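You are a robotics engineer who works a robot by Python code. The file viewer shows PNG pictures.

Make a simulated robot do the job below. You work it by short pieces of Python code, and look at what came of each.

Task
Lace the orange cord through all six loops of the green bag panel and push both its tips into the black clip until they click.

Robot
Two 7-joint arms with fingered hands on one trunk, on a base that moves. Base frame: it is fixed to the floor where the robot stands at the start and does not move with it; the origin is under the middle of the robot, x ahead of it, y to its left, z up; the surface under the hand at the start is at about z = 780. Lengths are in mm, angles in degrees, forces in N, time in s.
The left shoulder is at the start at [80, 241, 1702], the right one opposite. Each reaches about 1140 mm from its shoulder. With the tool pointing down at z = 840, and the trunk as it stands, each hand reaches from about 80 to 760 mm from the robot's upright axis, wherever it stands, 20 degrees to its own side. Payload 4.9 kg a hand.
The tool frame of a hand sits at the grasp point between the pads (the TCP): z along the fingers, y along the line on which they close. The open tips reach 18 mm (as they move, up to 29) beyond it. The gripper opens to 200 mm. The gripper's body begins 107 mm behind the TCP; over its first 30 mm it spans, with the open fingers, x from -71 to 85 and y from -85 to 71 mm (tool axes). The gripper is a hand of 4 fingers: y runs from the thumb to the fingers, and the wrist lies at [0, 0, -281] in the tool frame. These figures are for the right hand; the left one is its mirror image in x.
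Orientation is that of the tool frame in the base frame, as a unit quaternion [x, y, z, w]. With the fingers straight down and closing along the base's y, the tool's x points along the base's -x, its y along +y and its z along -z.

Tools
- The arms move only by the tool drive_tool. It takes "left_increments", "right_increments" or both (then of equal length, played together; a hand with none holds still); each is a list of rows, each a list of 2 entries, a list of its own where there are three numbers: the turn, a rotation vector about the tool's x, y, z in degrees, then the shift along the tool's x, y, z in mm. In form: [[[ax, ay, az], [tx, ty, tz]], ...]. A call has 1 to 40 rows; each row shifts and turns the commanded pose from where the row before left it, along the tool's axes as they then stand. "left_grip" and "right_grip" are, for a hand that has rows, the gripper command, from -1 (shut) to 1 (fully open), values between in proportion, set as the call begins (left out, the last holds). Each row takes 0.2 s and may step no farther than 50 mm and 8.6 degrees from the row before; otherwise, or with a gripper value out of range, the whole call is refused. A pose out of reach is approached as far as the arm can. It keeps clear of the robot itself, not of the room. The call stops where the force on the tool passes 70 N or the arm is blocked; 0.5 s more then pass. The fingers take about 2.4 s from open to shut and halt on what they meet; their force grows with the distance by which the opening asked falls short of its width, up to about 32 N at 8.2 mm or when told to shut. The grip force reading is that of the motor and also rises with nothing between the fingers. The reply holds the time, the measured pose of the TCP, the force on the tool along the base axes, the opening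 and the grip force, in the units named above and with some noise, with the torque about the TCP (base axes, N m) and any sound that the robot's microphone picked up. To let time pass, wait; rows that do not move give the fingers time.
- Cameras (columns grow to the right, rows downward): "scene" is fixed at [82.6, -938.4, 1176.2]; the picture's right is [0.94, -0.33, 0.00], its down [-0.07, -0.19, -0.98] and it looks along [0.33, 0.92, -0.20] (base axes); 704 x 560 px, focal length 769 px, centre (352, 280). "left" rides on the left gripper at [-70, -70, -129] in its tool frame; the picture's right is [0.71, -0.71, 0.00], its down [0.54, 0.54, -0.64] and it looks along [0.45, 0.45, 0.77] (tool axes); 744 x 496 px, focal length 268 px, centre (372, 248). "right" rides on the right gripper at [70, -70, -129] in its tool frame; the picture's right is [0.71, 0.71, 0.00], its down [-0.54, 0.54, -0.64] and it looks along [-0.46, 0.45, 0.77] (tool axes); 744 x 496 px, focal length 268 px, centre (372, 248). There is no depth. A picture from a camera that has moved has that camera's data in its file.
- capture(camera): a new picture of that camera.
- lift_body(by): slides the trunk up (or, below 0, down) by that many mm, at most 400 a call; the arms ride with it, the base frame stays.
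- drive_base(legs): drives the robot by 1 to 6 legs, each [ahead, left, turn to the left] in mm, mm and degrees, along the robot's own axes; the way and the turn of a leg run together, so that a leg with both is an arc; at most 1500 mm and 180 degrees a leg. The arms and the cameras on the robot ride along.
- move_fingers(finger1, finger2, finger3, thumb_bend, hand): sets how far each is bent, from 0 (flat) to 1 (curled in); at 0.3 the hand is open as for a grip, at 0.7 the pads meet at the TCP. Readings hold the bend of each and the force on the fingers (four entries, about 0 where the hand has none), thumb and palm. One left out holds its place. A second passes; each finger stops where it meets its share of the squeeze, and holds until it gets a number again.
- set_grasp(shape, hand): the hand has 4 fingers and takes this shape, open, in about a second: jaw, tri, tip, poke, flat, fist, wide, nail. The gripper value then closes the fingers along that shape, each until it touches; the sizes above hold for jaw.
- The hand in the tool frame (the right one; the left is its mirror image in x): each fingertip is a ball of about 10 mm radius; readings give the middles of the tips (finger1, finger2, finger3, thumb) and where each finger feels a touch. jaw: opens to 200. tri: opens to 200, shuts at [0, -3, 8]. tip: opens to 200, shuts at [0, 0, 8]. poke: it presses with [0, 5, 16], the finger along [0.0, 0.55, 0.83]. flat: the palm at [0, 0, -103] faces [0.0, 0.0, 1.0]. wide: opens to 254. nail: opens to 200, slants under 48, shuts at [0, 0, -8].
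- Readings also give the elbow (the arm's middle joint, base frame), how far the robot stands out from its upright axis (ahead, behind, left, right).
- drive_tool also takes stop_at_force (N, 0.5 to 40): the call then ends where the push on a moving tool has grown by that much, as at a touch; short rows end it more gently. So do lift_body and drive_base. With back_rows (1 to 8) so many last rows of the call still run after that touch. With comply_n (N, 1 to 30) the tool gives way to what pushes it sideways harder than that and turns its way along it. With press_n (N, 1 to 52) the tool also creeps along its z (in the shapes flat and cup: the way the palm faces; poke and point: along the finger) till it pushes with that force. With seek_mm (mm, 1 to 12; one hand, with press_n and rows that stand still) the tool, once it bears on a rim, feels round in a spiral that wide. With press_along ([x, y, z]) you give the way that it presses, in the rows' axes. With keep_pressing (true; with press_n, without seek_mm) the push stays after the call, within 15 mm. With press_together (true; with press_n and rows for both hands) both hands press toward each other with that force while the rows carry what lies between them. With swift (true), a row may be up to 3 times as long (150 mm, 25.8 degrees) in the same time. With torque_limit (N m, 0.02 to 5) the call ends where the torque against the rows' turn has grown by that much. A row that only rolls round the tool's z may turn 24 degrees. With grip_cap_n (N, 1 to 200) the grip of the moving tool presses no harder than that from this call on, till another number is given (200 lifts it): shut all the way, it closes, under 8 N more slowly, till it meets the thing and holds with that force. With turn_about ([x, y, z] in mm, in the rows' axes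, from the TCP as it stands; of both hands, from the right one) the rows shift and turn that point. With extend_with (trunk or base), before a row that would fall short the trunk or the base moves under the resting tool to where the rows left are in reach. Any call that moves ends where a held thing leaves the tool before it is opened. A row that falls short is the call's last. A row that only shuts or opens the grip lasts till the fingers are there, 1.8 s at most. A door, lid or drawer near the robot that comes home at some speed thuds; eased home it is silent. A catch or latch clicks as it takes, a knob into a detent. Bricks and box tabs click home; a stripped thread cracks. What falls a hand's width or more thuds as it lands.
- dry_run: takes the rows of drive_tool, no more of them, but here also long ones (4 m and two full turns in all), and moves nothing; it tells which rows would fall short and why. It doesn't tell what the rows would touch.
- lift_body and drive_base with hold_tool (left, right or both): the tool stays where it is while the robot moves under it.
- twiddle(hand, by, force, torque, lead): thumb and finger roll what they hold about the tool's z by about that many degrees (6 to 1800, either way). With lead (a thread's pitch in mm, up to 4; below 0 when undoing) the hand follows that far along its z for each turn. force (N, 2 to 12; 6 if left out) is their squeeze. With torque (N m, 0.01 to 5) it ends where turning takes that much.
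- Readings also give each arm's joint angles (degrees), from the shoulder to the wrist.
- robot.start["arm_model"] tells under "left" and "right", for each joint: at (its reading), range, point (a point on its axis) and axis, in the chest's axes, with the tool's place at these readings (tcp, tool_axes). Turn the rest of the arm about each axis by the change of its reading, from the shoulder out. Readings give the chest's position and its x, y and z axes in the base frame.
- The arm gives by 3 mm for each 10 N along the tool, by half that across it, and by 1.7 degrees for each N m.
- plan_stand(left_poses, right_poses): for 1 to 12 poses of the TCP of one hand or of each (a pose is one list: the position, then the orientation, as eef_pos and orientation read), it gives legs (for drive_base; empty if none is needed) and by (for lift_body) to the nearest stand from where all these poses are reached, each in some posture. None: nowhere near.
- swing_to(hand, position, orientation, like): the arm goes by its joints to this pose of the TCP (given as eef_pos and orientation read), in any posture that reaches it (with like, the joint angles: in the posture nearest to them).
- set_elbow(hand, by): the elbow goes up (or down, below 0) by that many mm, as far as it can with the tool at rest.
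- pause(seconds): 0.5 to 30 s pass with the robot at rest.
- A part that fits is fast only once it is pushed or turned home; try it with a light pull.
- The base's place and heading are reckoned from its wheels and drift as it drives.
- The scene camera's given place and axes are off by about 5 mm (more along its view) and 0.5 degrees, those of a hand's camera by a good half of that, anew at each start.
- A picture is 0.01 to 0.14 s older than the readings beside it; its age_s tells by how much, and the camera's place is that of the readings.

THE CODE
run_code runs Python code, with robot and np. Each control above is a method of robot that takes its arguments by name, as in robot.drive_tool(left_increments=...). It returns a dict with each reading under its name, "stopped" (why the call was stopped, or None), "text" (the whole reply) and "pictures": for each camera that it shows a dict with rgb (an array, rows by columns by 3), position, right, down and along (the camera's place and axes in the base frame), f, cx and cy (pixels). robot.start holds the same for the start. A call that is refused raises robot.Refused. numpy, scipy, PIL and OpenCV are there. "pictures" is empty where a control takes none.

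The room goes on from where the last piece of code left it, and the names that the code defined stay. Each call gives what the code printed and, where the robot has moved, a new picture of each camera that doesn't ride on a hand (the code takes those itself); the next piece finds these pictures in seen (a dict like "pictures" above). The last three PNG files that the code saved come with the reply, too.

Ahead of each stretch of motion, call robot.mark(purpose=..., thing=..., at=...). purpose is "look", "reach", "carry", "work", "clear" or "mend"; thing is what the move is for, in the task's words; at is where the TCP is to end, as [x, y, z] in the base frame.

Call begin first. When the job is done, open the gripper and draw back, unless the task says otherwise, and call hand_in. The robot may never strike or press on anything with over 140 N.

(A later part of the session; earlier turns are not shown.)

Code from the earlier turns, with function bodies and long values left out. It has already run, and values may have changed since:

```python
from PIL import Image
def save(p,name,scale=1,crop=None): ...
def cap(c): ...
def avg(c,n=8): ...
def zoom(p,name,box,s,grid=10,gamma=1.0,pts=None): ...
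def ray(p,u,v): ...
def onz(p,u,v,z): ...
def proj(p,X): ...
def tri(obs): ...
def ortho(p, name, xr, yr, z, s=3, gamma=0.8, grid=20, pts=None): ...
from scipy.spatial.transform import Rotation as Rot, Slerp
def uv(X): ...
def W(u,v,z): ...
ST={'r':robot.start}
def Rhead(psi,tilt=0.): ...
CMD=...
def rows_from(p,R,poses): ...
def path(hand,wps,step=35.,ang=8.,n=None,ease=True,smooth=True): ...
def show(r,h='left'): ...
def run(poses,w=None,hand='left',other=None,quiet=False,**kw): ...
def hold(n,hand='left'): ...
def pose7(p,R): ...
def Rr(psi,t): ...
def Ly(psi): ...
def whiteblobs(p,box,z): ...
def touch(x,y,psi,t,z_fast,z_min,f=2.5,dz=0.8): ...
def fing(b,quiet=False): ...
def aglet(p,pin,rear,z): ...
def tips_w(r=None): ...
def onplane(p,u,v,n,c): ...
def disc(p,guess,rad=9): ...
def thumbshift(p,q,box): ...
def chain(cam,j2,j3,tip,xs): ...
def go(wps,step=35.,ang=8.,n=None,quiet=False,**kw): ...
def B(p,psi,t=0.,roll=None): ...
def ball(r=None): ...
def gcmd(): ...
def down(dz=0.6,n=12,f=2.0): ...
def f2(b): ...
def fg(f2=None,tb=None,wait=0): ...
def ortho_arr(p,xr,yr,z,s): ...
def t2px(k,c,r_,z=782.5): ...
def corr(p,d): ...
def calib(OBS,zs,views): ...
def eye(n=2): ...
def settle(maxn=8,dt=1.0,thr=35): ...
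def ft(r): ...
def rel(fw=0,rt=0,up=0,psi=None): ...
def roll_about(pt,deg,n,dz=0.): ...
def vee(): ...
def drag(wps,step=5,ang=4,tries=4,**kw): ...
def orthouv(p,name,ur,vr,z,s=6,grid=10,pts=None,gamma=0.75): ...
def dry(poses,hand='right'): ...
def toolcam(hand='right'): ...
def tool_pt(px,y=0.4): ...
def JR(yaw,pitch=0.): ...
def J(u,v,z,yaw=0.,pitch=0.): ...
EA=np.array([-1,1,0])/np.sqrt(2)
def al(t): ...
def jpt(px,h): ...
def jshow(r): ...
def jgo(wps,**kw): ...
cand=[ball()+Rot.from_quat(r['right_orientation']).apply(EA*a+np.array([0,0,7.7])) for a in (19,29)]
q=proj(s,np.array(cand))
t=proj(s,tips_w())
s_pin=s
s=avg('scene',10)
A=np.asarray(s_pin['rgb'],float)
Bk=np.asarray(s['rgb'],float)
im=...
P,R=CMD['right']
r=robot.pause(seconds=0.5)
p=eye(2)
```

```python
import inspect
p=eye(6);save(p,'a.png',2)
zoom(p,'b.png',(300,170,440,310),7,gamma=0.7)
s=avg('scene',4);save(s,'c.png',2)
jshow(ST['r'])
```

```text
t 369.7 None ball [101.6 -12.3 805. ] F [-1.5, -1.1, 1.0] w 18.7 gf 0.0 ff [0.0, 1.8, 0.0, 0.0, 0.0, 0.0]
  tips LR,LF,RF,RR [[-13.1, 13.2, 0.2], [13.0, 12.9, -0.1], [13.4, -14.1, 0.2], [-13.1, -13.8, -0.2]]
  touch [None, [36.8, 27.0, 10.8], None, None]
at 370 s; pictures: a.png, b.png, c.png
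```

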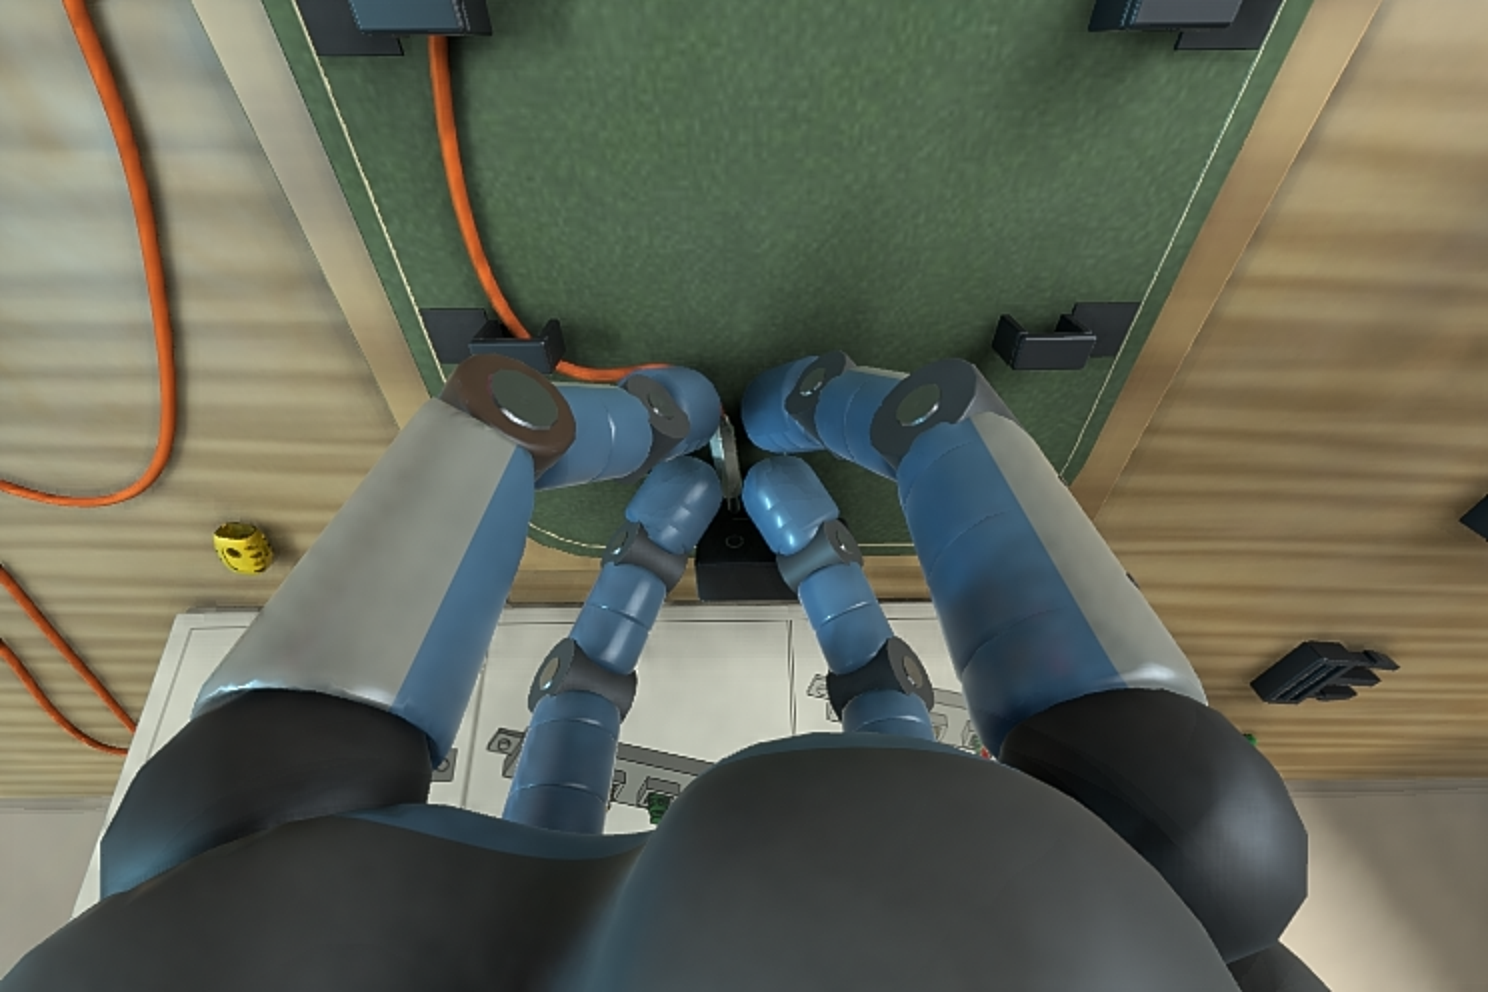

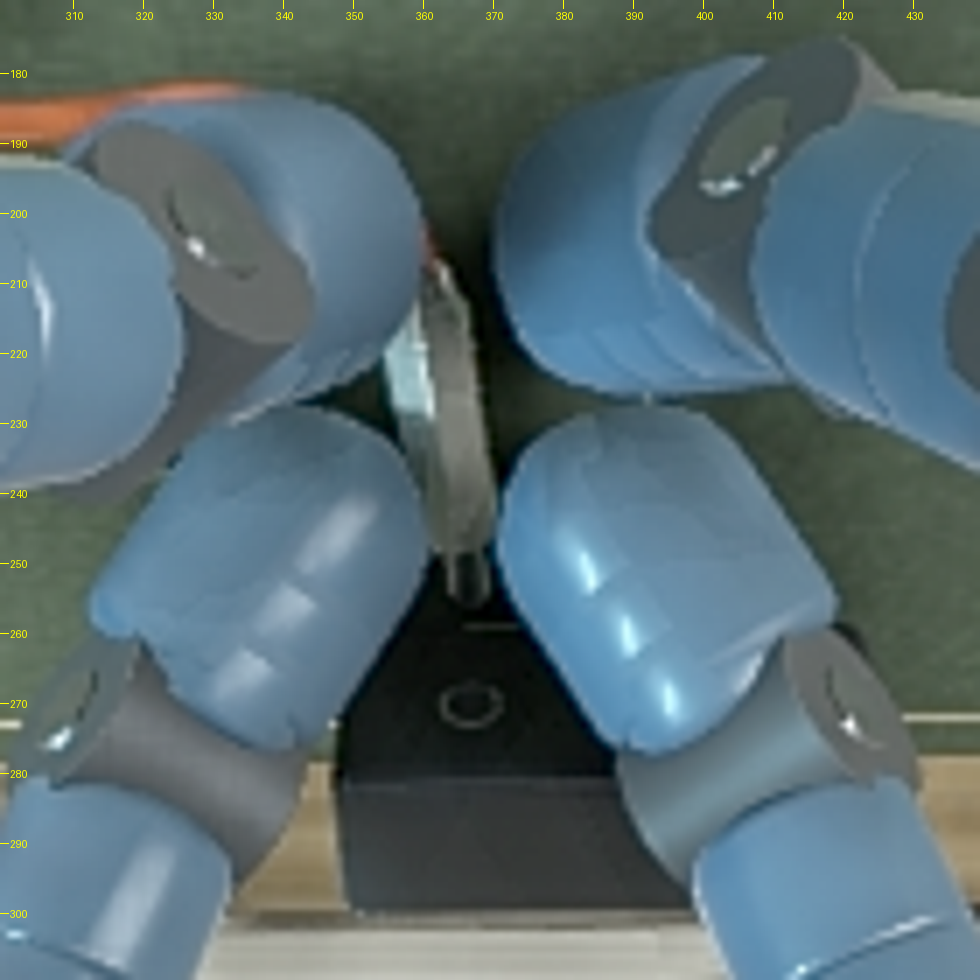

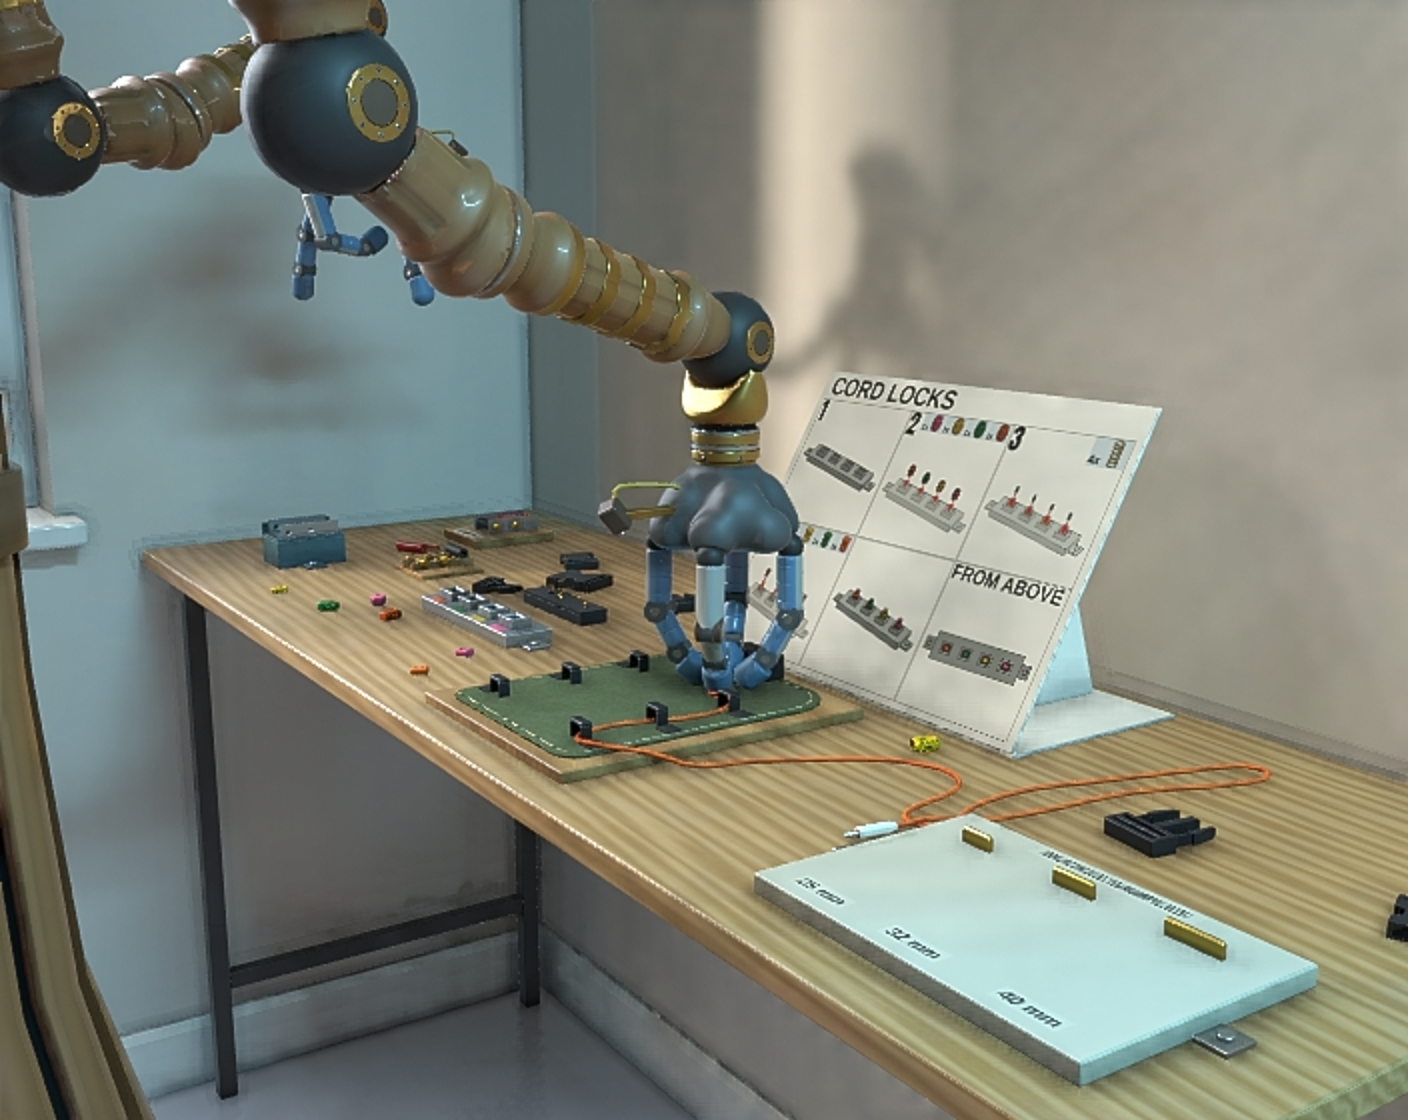

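```python
robot.mark(purpose='reach',thing='first tip of the orange cord',at=W(94.5,-13,796.5).tolist())
r=jgo([J(94.0,-13.2,804.0)],step=4)
p=eye(3);zoom(p,'a.png',(300,170,440,310),7,gamma=0.7)
r=run(hold(4,'right'),hand='right',w=10,grip_cap_n=8,quiet=True);jshow(r)
p=eye(4);zoom(p,'b.png',(300,170,440,310),7,gamma=0.7)
```

```text
t 371.0 None ball [ 94.  -12.4 805.3] F [0.1, -0.4, 0.4] w 19.1 gf 0.1 ff [0.0, 0.0, 0.1, 0.0, 0.1, 0.0]
  tips LR,LF,RF,RR [[-13.1, 13.2, 0.2], [13.5, 14.5, 0.6], [13.4, -14.1, 0.2], [-13.1, -13.8, -0.2]]
t 373.3 None ball [ 94.1 -12.3 805.5] F [0.4, 0.0, 1.3] w 12.6 gf 8.0 ff [0.1, 7.2, 7.1, 0.0, 0.0, 0.0]
  tips LR,LF,RF,RR [[-8.3, 7.0, 2.6], [7.4, 9.6, 2.2], [7.5, -8.8, 1.1], [-8.9, -8.9, 1.7]]
  touch [None, [5.7, 4.0, -2.5], [5.9, -4.2, -4.3], None]
at 373 s; pictures: scene, a.png, b.png
```

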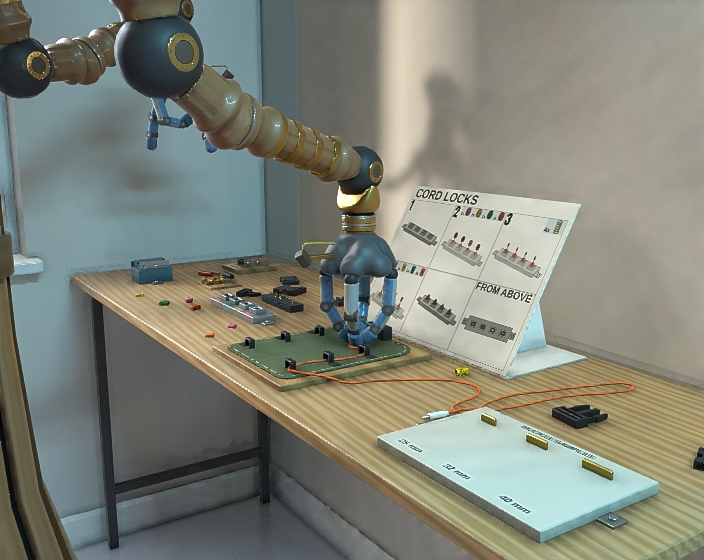

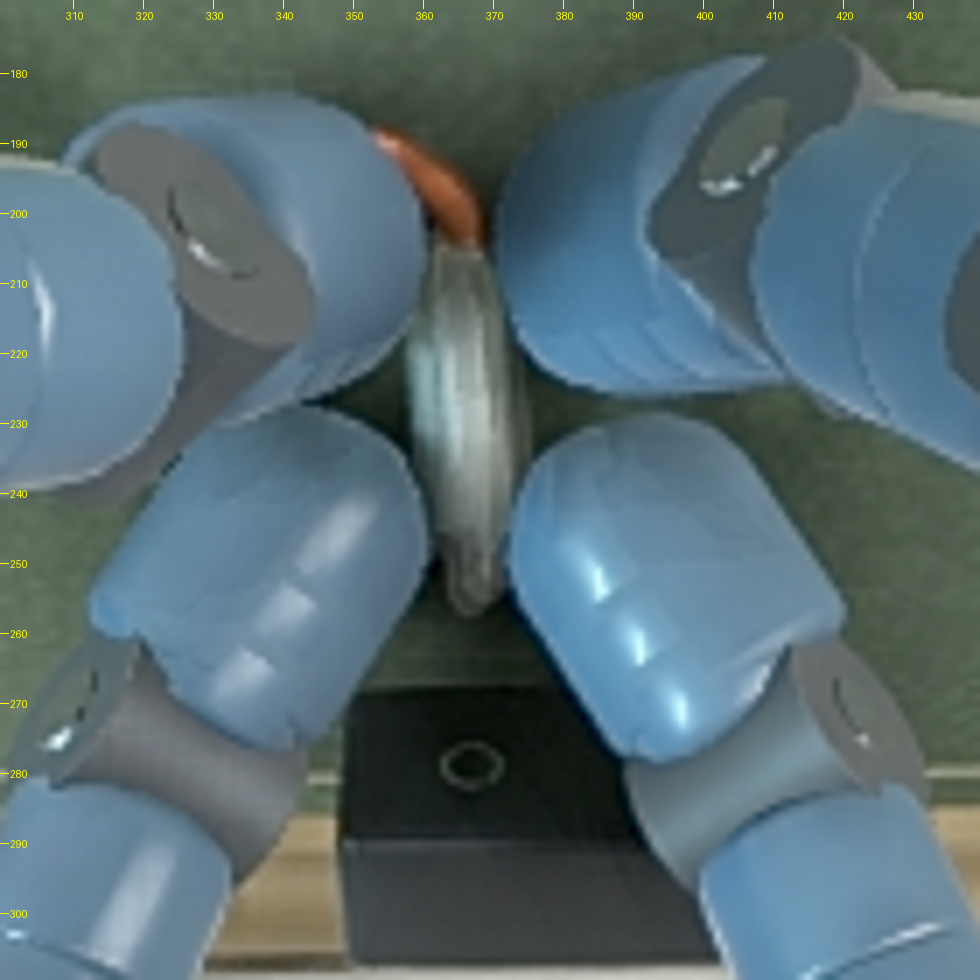

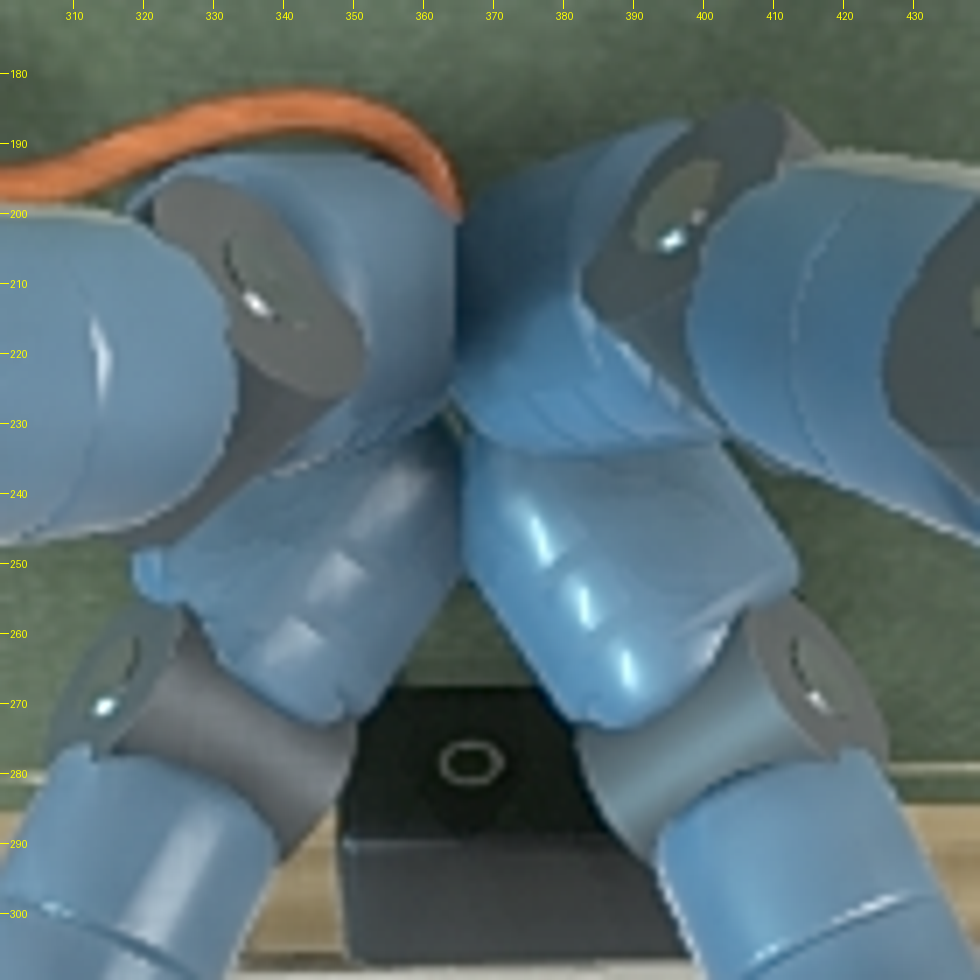

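```python
robot.mark(purpose='mend',thing='first tip of the orange cord',at=W(94,-13,800).tolist())
r=run(hold(2,'right'),hand='right',w=20,quiet=True);jshow(r)
p=eye(1);zoom(p,'a.png',(300,160,440,300),7,gamma=0.7)
r=jgo([J(94.0,-13.2,807.0)],step=2)
p=eye(3);zoom(p,'b.png',(270,160,440,300),7,gamma=0.7)
for row in [185,195,205,215,225,235,245,255,265]: print(row,jpt((365.7,row),-11.5),jpt((365.7,row),-8.7),jpt((365.7,row),-6))
```

```text
t 374.3 None ball [ 94.1 -12.4 805.3] F [-0.5, 0.1, 0.6] w 19.4 gf 0.0 ff [0.1, 0.0, 0.0, 0.1, 0.1, 0.0]
  tips LR,LF,RF,RR [[-13.6, 13.3, 0.0], [14.6, 15.1, -0.8], [14.5, -14.2, -0.6], [-13.4, -13.8, 0.6]]
t 375.7 None ball [ 93.8 -12.8 807.3] F [-0.4, -1.0, 0.2] w 19.5 gf 0.0 ff [0.0, 0.1, 0.0, 0.0, 0.1, 0.1]
  tips LR,LF,RF,RR [[-13.6, 13.3, 0.0], [14.6, 15.1, -0.8], [14.5, -14.2, -0.6], [-13.4, -13.8, 0.6]]
185 [-23.8  -0.6 -11.5] [-25.2  -0.6  -8.7] [-26.6  -0.6  -6. ]
195 [-17.1  -0.7 -11.5] [-18.7  -0.6  -8.7] [-20.1  -0.6  -6. ]
205 [-10.1  -0.8 -11.5] [-11.8  -0.7  -8.7] [-13.4  -0.7  -6. ]
215 [ -2.7  -0.8 -11.5] [-4.5 -0.8 -8.7] [-6.2 -0.7 -6. ]
225 [  5.2  -0.9 -11.5] [ 3.2 -0.8 -8.7] [ 1.3 -0.8 -6. ]
235 [ 13.5  -1.  -11.5] [11.4 -0.9 -8.7] [ 9.4 -0.9 -6. ]
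245 [ 22.4  -1.  -11.5] [20.1 -1.  -8.7] [17.9 -1.  -6. ]
255 [ 31.8  -1.1 -11.5] [29.3 -1.1 -8.7] [26.9 -1.  -6. ]
265 [ 41.9  -1.2 -11.5] [39.2 -1.2 -8.7] [36.6 -1.1 -6. ]
at 376 s; pictures: scene, a.png, b.png
```

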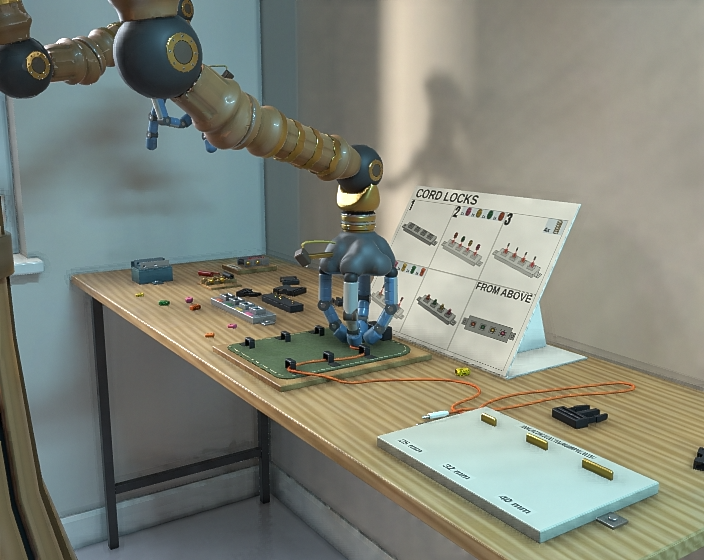

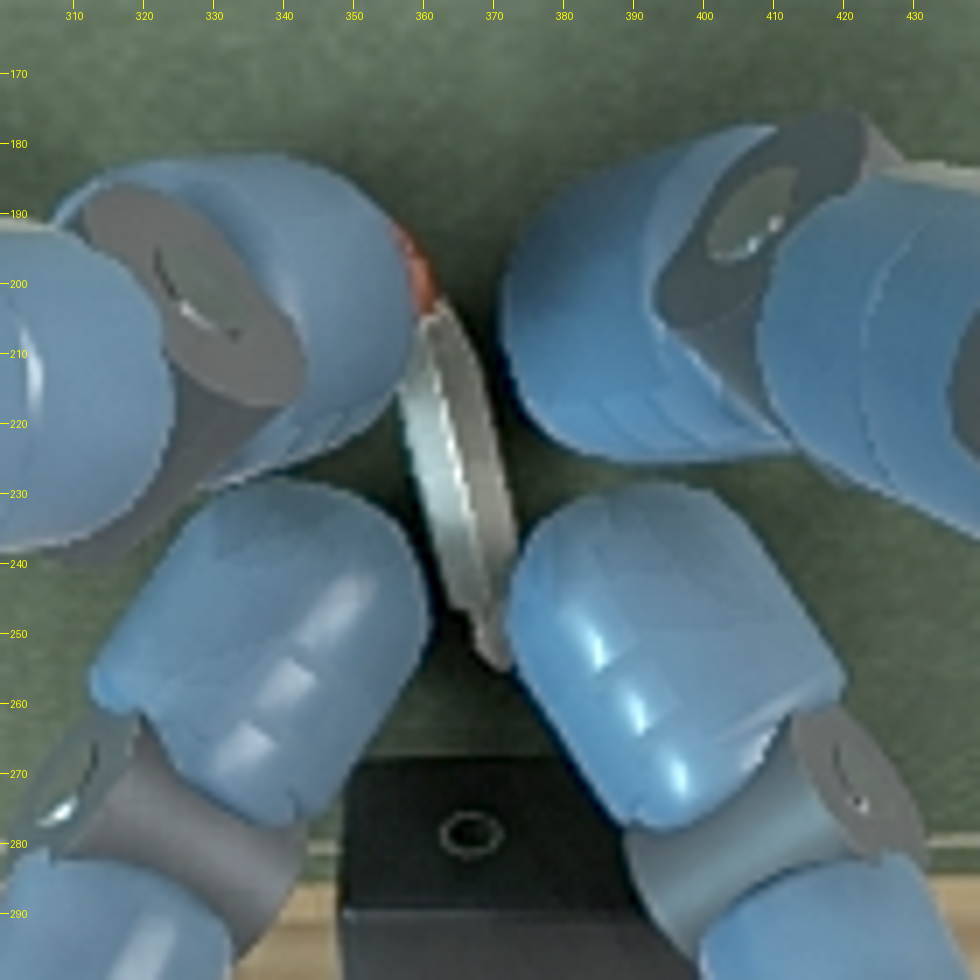

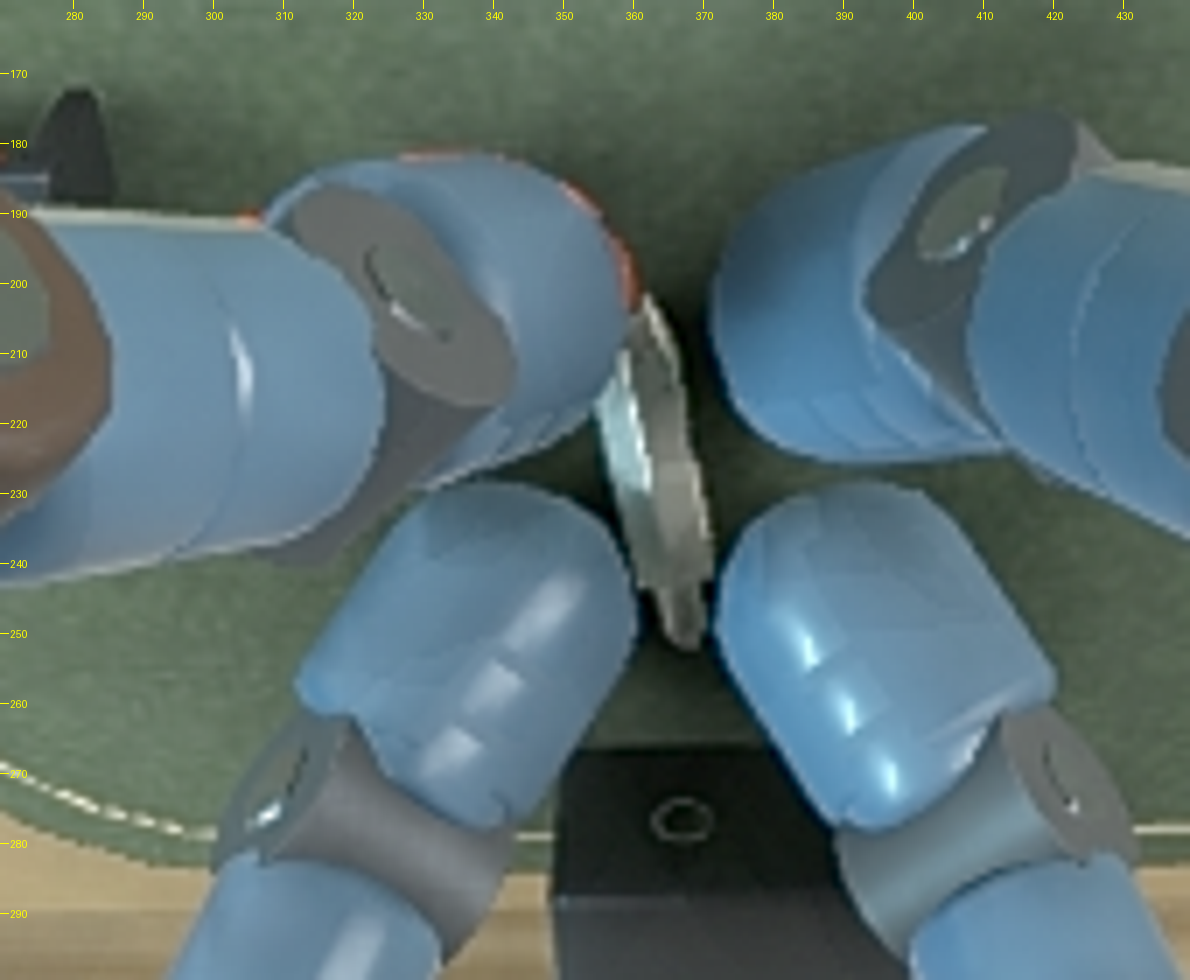

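```python
robot.mark(purpose='mend',thing='first tip of the orange cord',at=W(81,-16,799).tolist())
r=jgo([J(92.0,-13.5,808.8,1,1),J(82.5,-16,808.8,5,4),J(80.5,-16.3,807.5,6,5)],step=4,ang=2)
p=eye(3);zoom(p,'b.png',(270,160,440,300),7,gamma=0.7)
```

```text
t 376.9 None ball [ 80.4 -15.4 808.9] F [1.0, 0.2, -0.1] w 19.5 gf 0.0 ff [0.0, 0.0, 0.1, 0.1, 0.0, 0.0]
  tips LR,LF,RF,RR [[-13.6, 13.3, 0.0], [14.6, 15.1, -0.8], [14.5, -14.2, -0.6], [-13.4, -13.8, 0.6]]
at 377 s; pictures: scene, b.png
```

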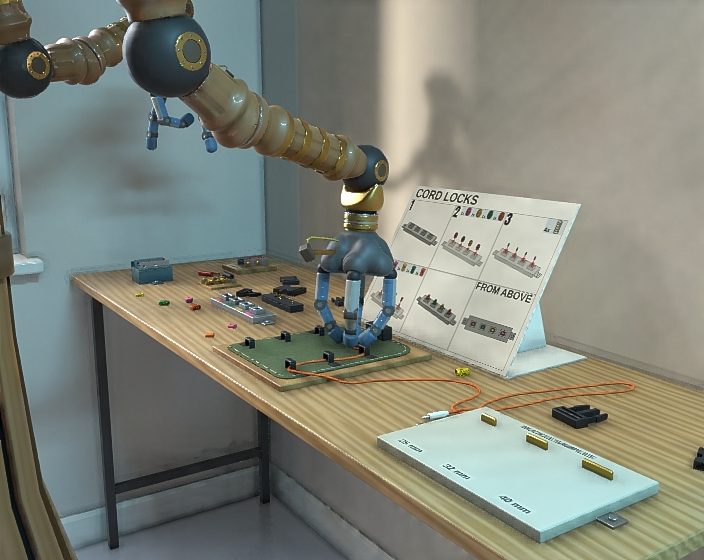

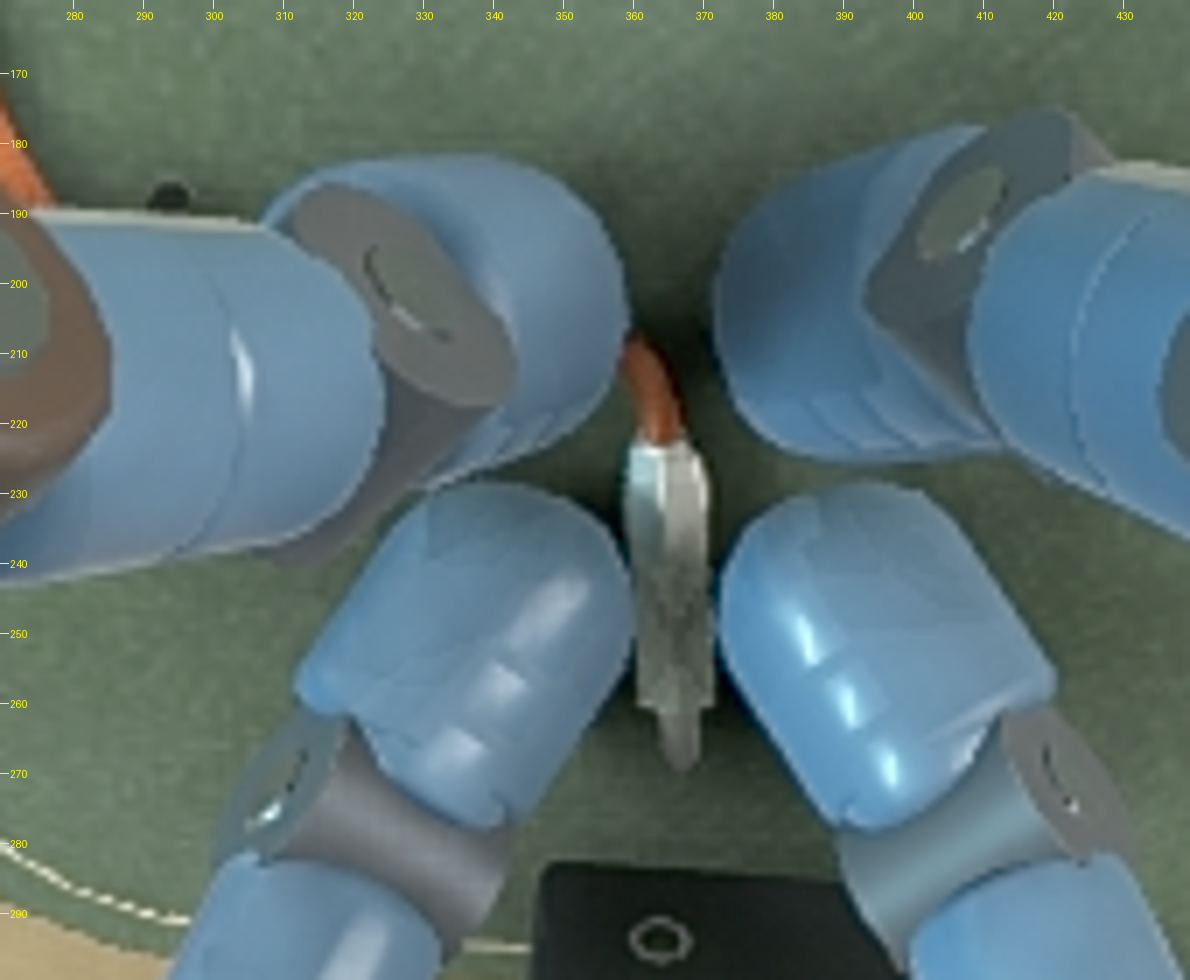

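```python
robot.mark(purpose='reach',thing='first tip of the orange cord',at=W(81,-16,796).tolist())
r=jgo([J(81.3,-16.3,802.8,6,5)],step=1.5,ang=2,stop_at_force=2.5)
p=eye(2);zoom(p,'a.png',(270,160,440,300),7,gamma=0.7)
```

```text
t 378.4 stopped in row 5 (right hand): the force on the tool changed by as much as was asked; the commanded pose now lies on the row's line, as far along as the tool got ball [ 80.8 -15.1 805.8] F [-0.9, 0.7, 0.6] w 19.5 gf 0.0 ff [0.1, 0.0, 0.0, 0.0, 0.0, 0.1]
  tips LR,LF,RF,RR [[-13.6, 13.3, 0.0], [14.6, 15.1, -0.8], [14.5, -14.2, -0.6], [-13.4, -13.8, 0.6]]
at 378 s; pictures: scene, a.png
```

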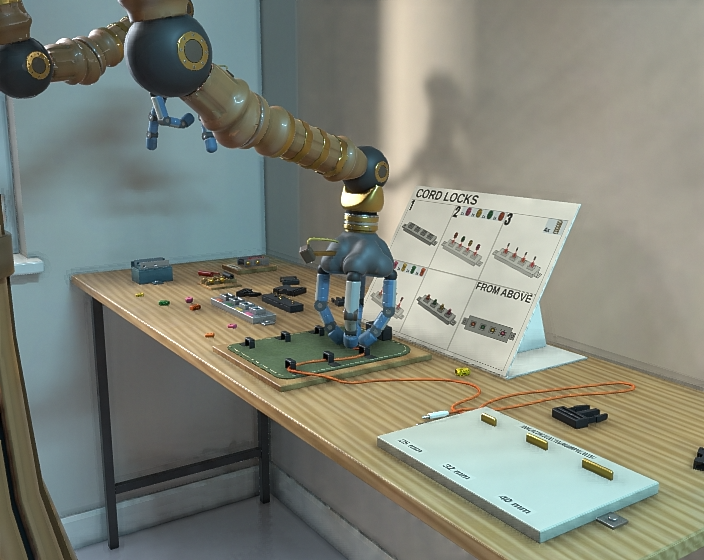

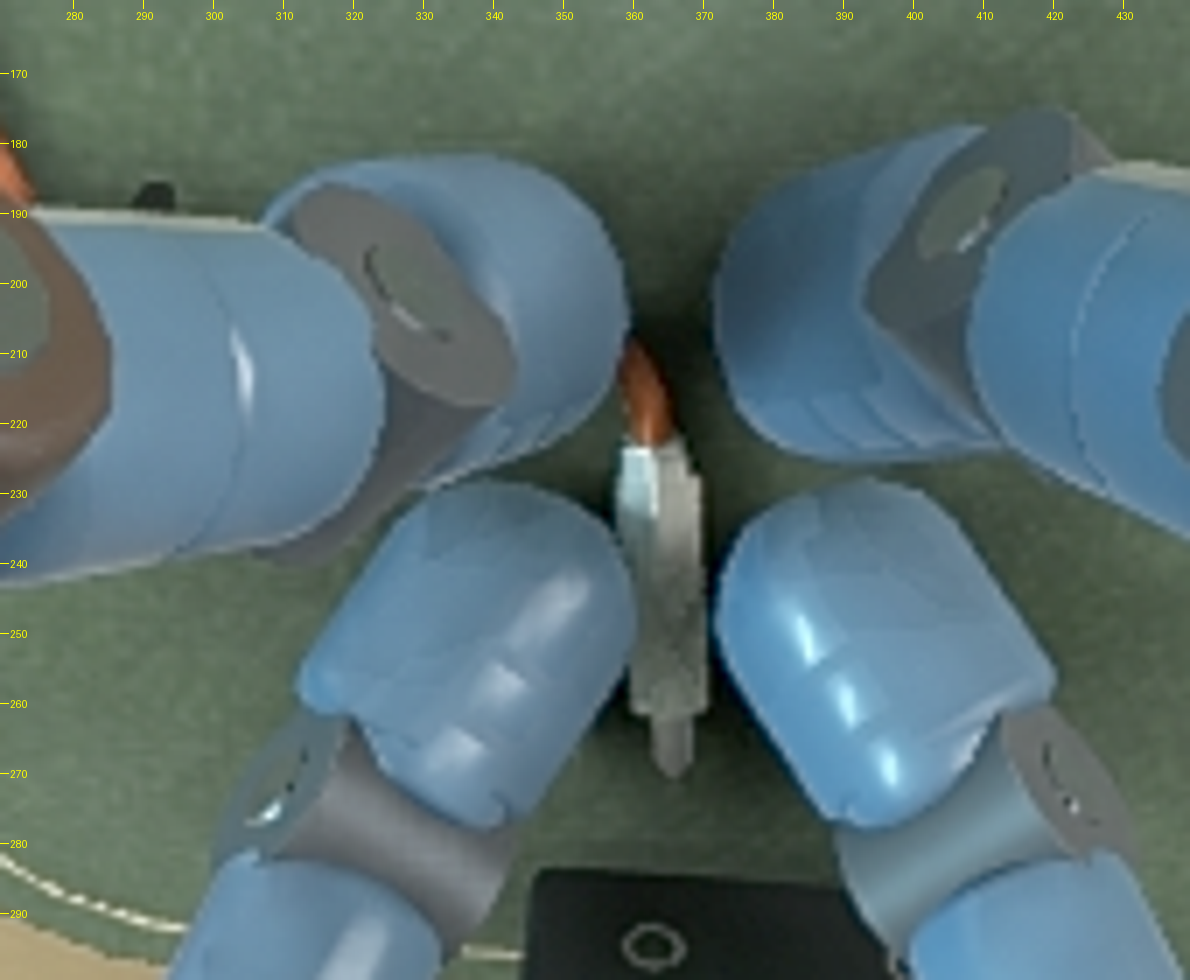

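```python
r=jgo([J(81.6,-16.6,803.0,6,5)],step=1.5,ang=2)
r=run(hold(4,'right'),hand='right',w=10,grip_cap_n=8,quiet=True);jshow(r)
p=eye(3);zoom(p,'a.png',(270,160,440,300),7,gamma=0.7)
```

```text
t 379.6 None ball [ 82.4 -16.  804.3] F [-1.8, 0.8, 6.6] w 19.6 gf 0.0 ff [0.0, 4.4, 1.3, 0.0, 0.1, 0.1]
  tips LR,LF,RF,RR [[-13.6, 13.3, 0.0], [12.7, 14.2, -0.6], [13.2, -13.9, -0.3], [-13.4, -13.8, 0.6]]
  touch [None, [15.0, 8.5, -11.0], [15.1, -9.0, -10.8], None]
t 380.9 None ball [ 82.2 -18.1 804.8] F [-0.4, -0.3, 2.8] w 12.6 gf 5.1 ff [0.1, 4.1, 4.2, 0.0, 0.1, 0.1]
  tips LR,LF,RF,RR [[-7.5, 7.4, 2.0], [8.6, 7.8, 2.4], [7.2, -8.9, 2.2], [-9.3, -9.0, 1.9]]
  touch [None, [3.8, 6.5, 0.5], [4.6, -5.3, -0.9], None]
at 381 s; pictures: scene, a.png
```

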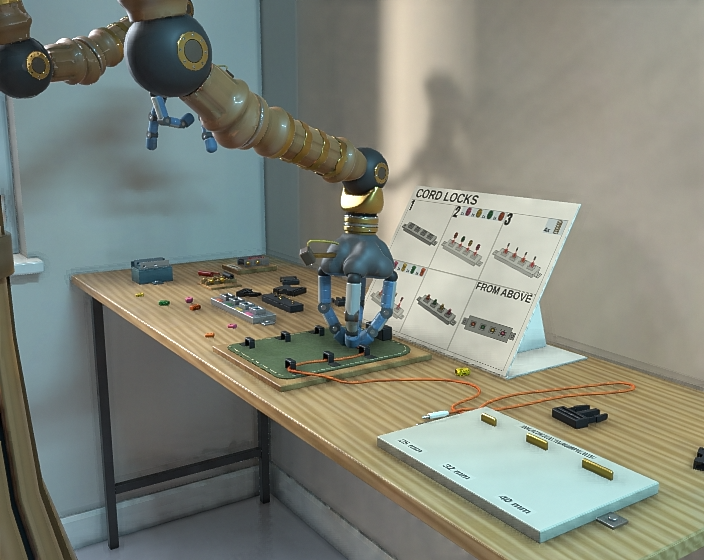

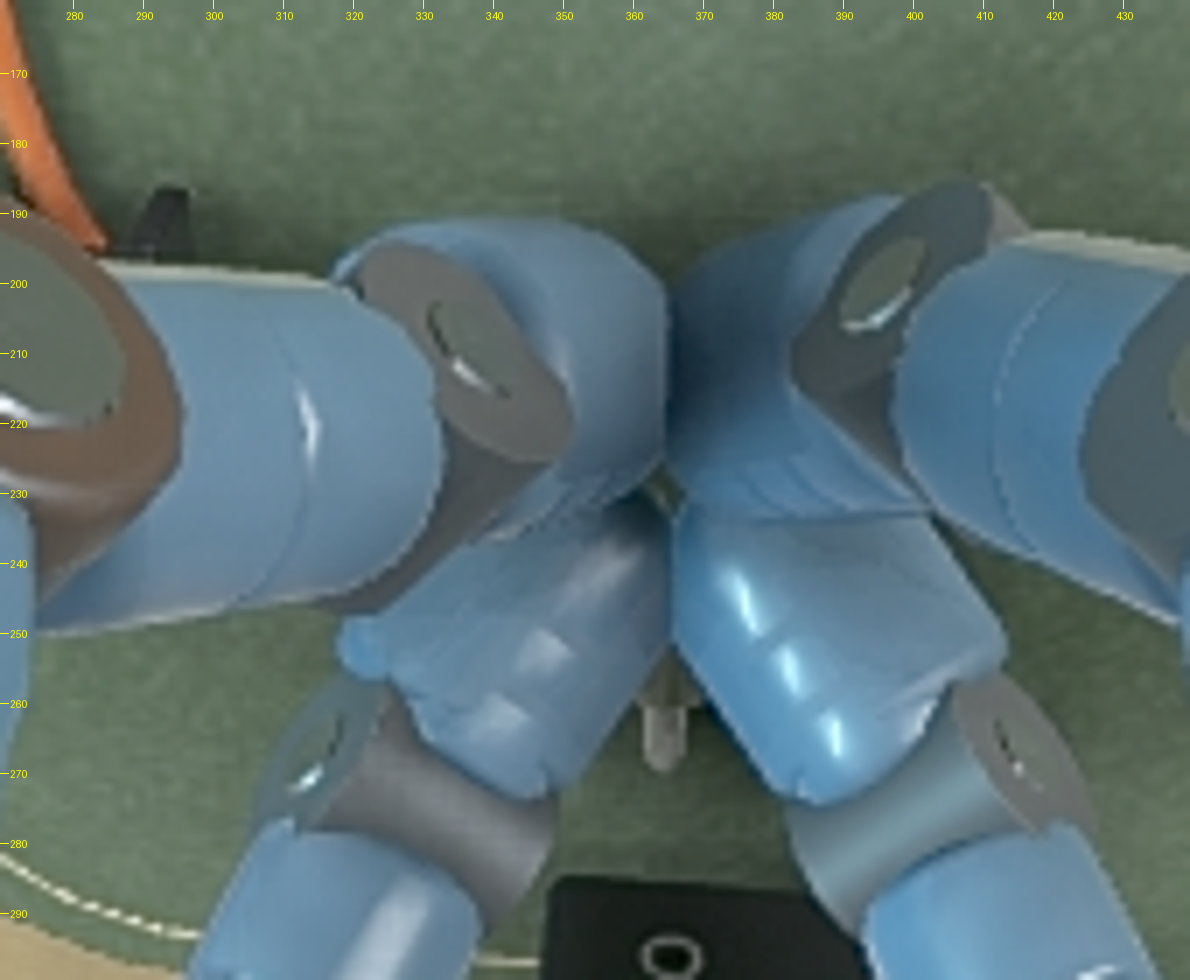

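```python
robot.mark(purpose='carry',thing='first tip of the orange cord',at=W(90,-13,802).tolist())
r=run(hold(2,'right'),hand='right',quiet=True);jshow(r)
r=jgo([J(82.6,-16.3,807.0,5,5),J(86,-14.5,810.0,2,4)],step=2,ang=1.5)
p=eye(3);zoom(p,'a.png',(270,180,440,320),7,gamma=0.7)
```

```text
t 381.4 None ball [ 82.2 -18.1 804.9] F [0.3, -0.7, 2.5] w 12.5 gf 4.8 ff [0.0, 4.3, 4.3, 0.1, 0.0, 0.0]
  tips LR,LF,RF,RR [[-7.5, 7.4, 2.0], [8.6, 7.8, 2.4], [7.2, -8.9, 2.2], [-9.3, -9.0, 1.9]]
  touch [None, [5.0, 4.9, 0.6], [4.7, -4.8, -1.1], None]
t 382.9 None ball [ 86.2 -14.4 809.8] F [-0.6, 0.0, 0.0] w 9.6 gf 0.1 ff [0.0, 0.0, 0.1, 0.0, 0.0, 0.0]
  tips LR,LF,RF,RR [[-8.8, 8.9, 1.5], [10.8, 9.5, 0.0], [9.6, -9.6, 1.2], [-9.8, -9.4, 0.1]]
at 383 s; pictures: scene, a.png
```

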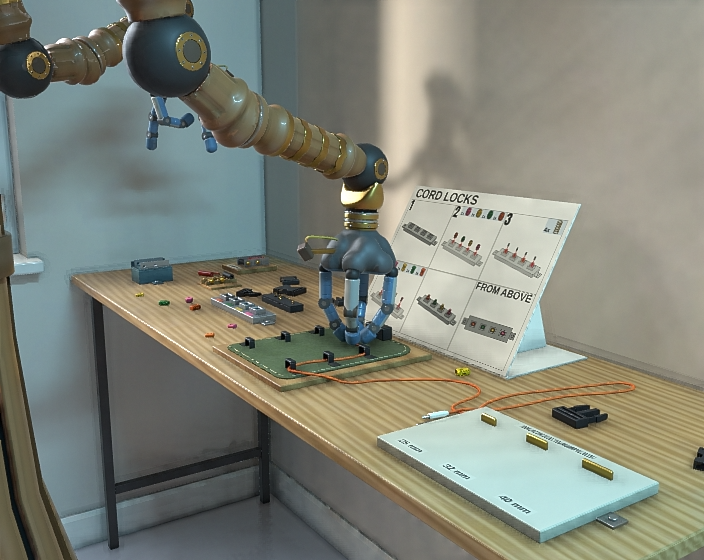

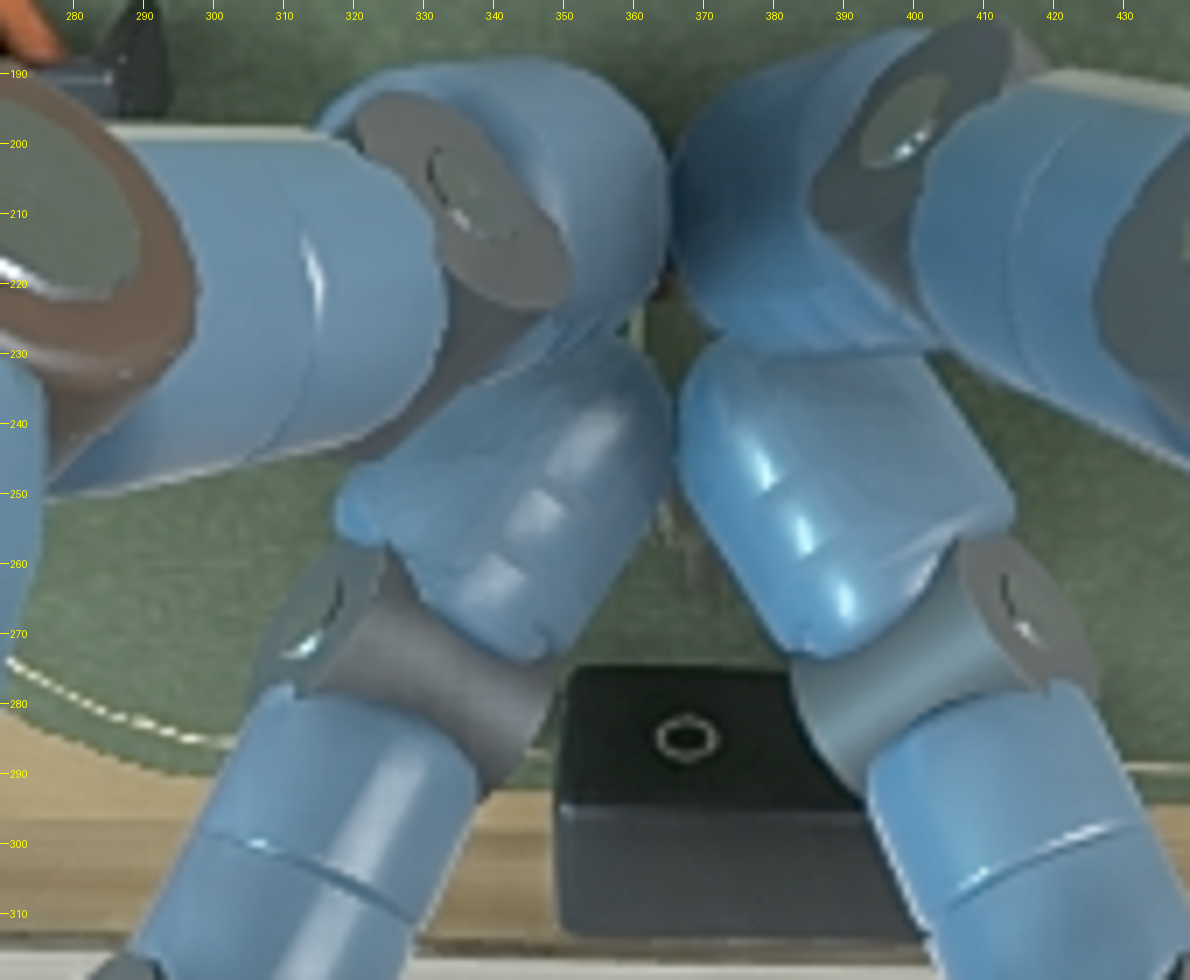

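```python
p=eye(1);save(p,'a.png',2);zoom(p,'b.png',(270,160,470,320),6,gamma=0.7)
import time;time.sleep(1.0)
p=eye(1);zoom(p,'c.png',(270,160,470,320),6,gamma=0.7)
```

```text
at 385 s; pictures: a.png, b.png, c.png
```

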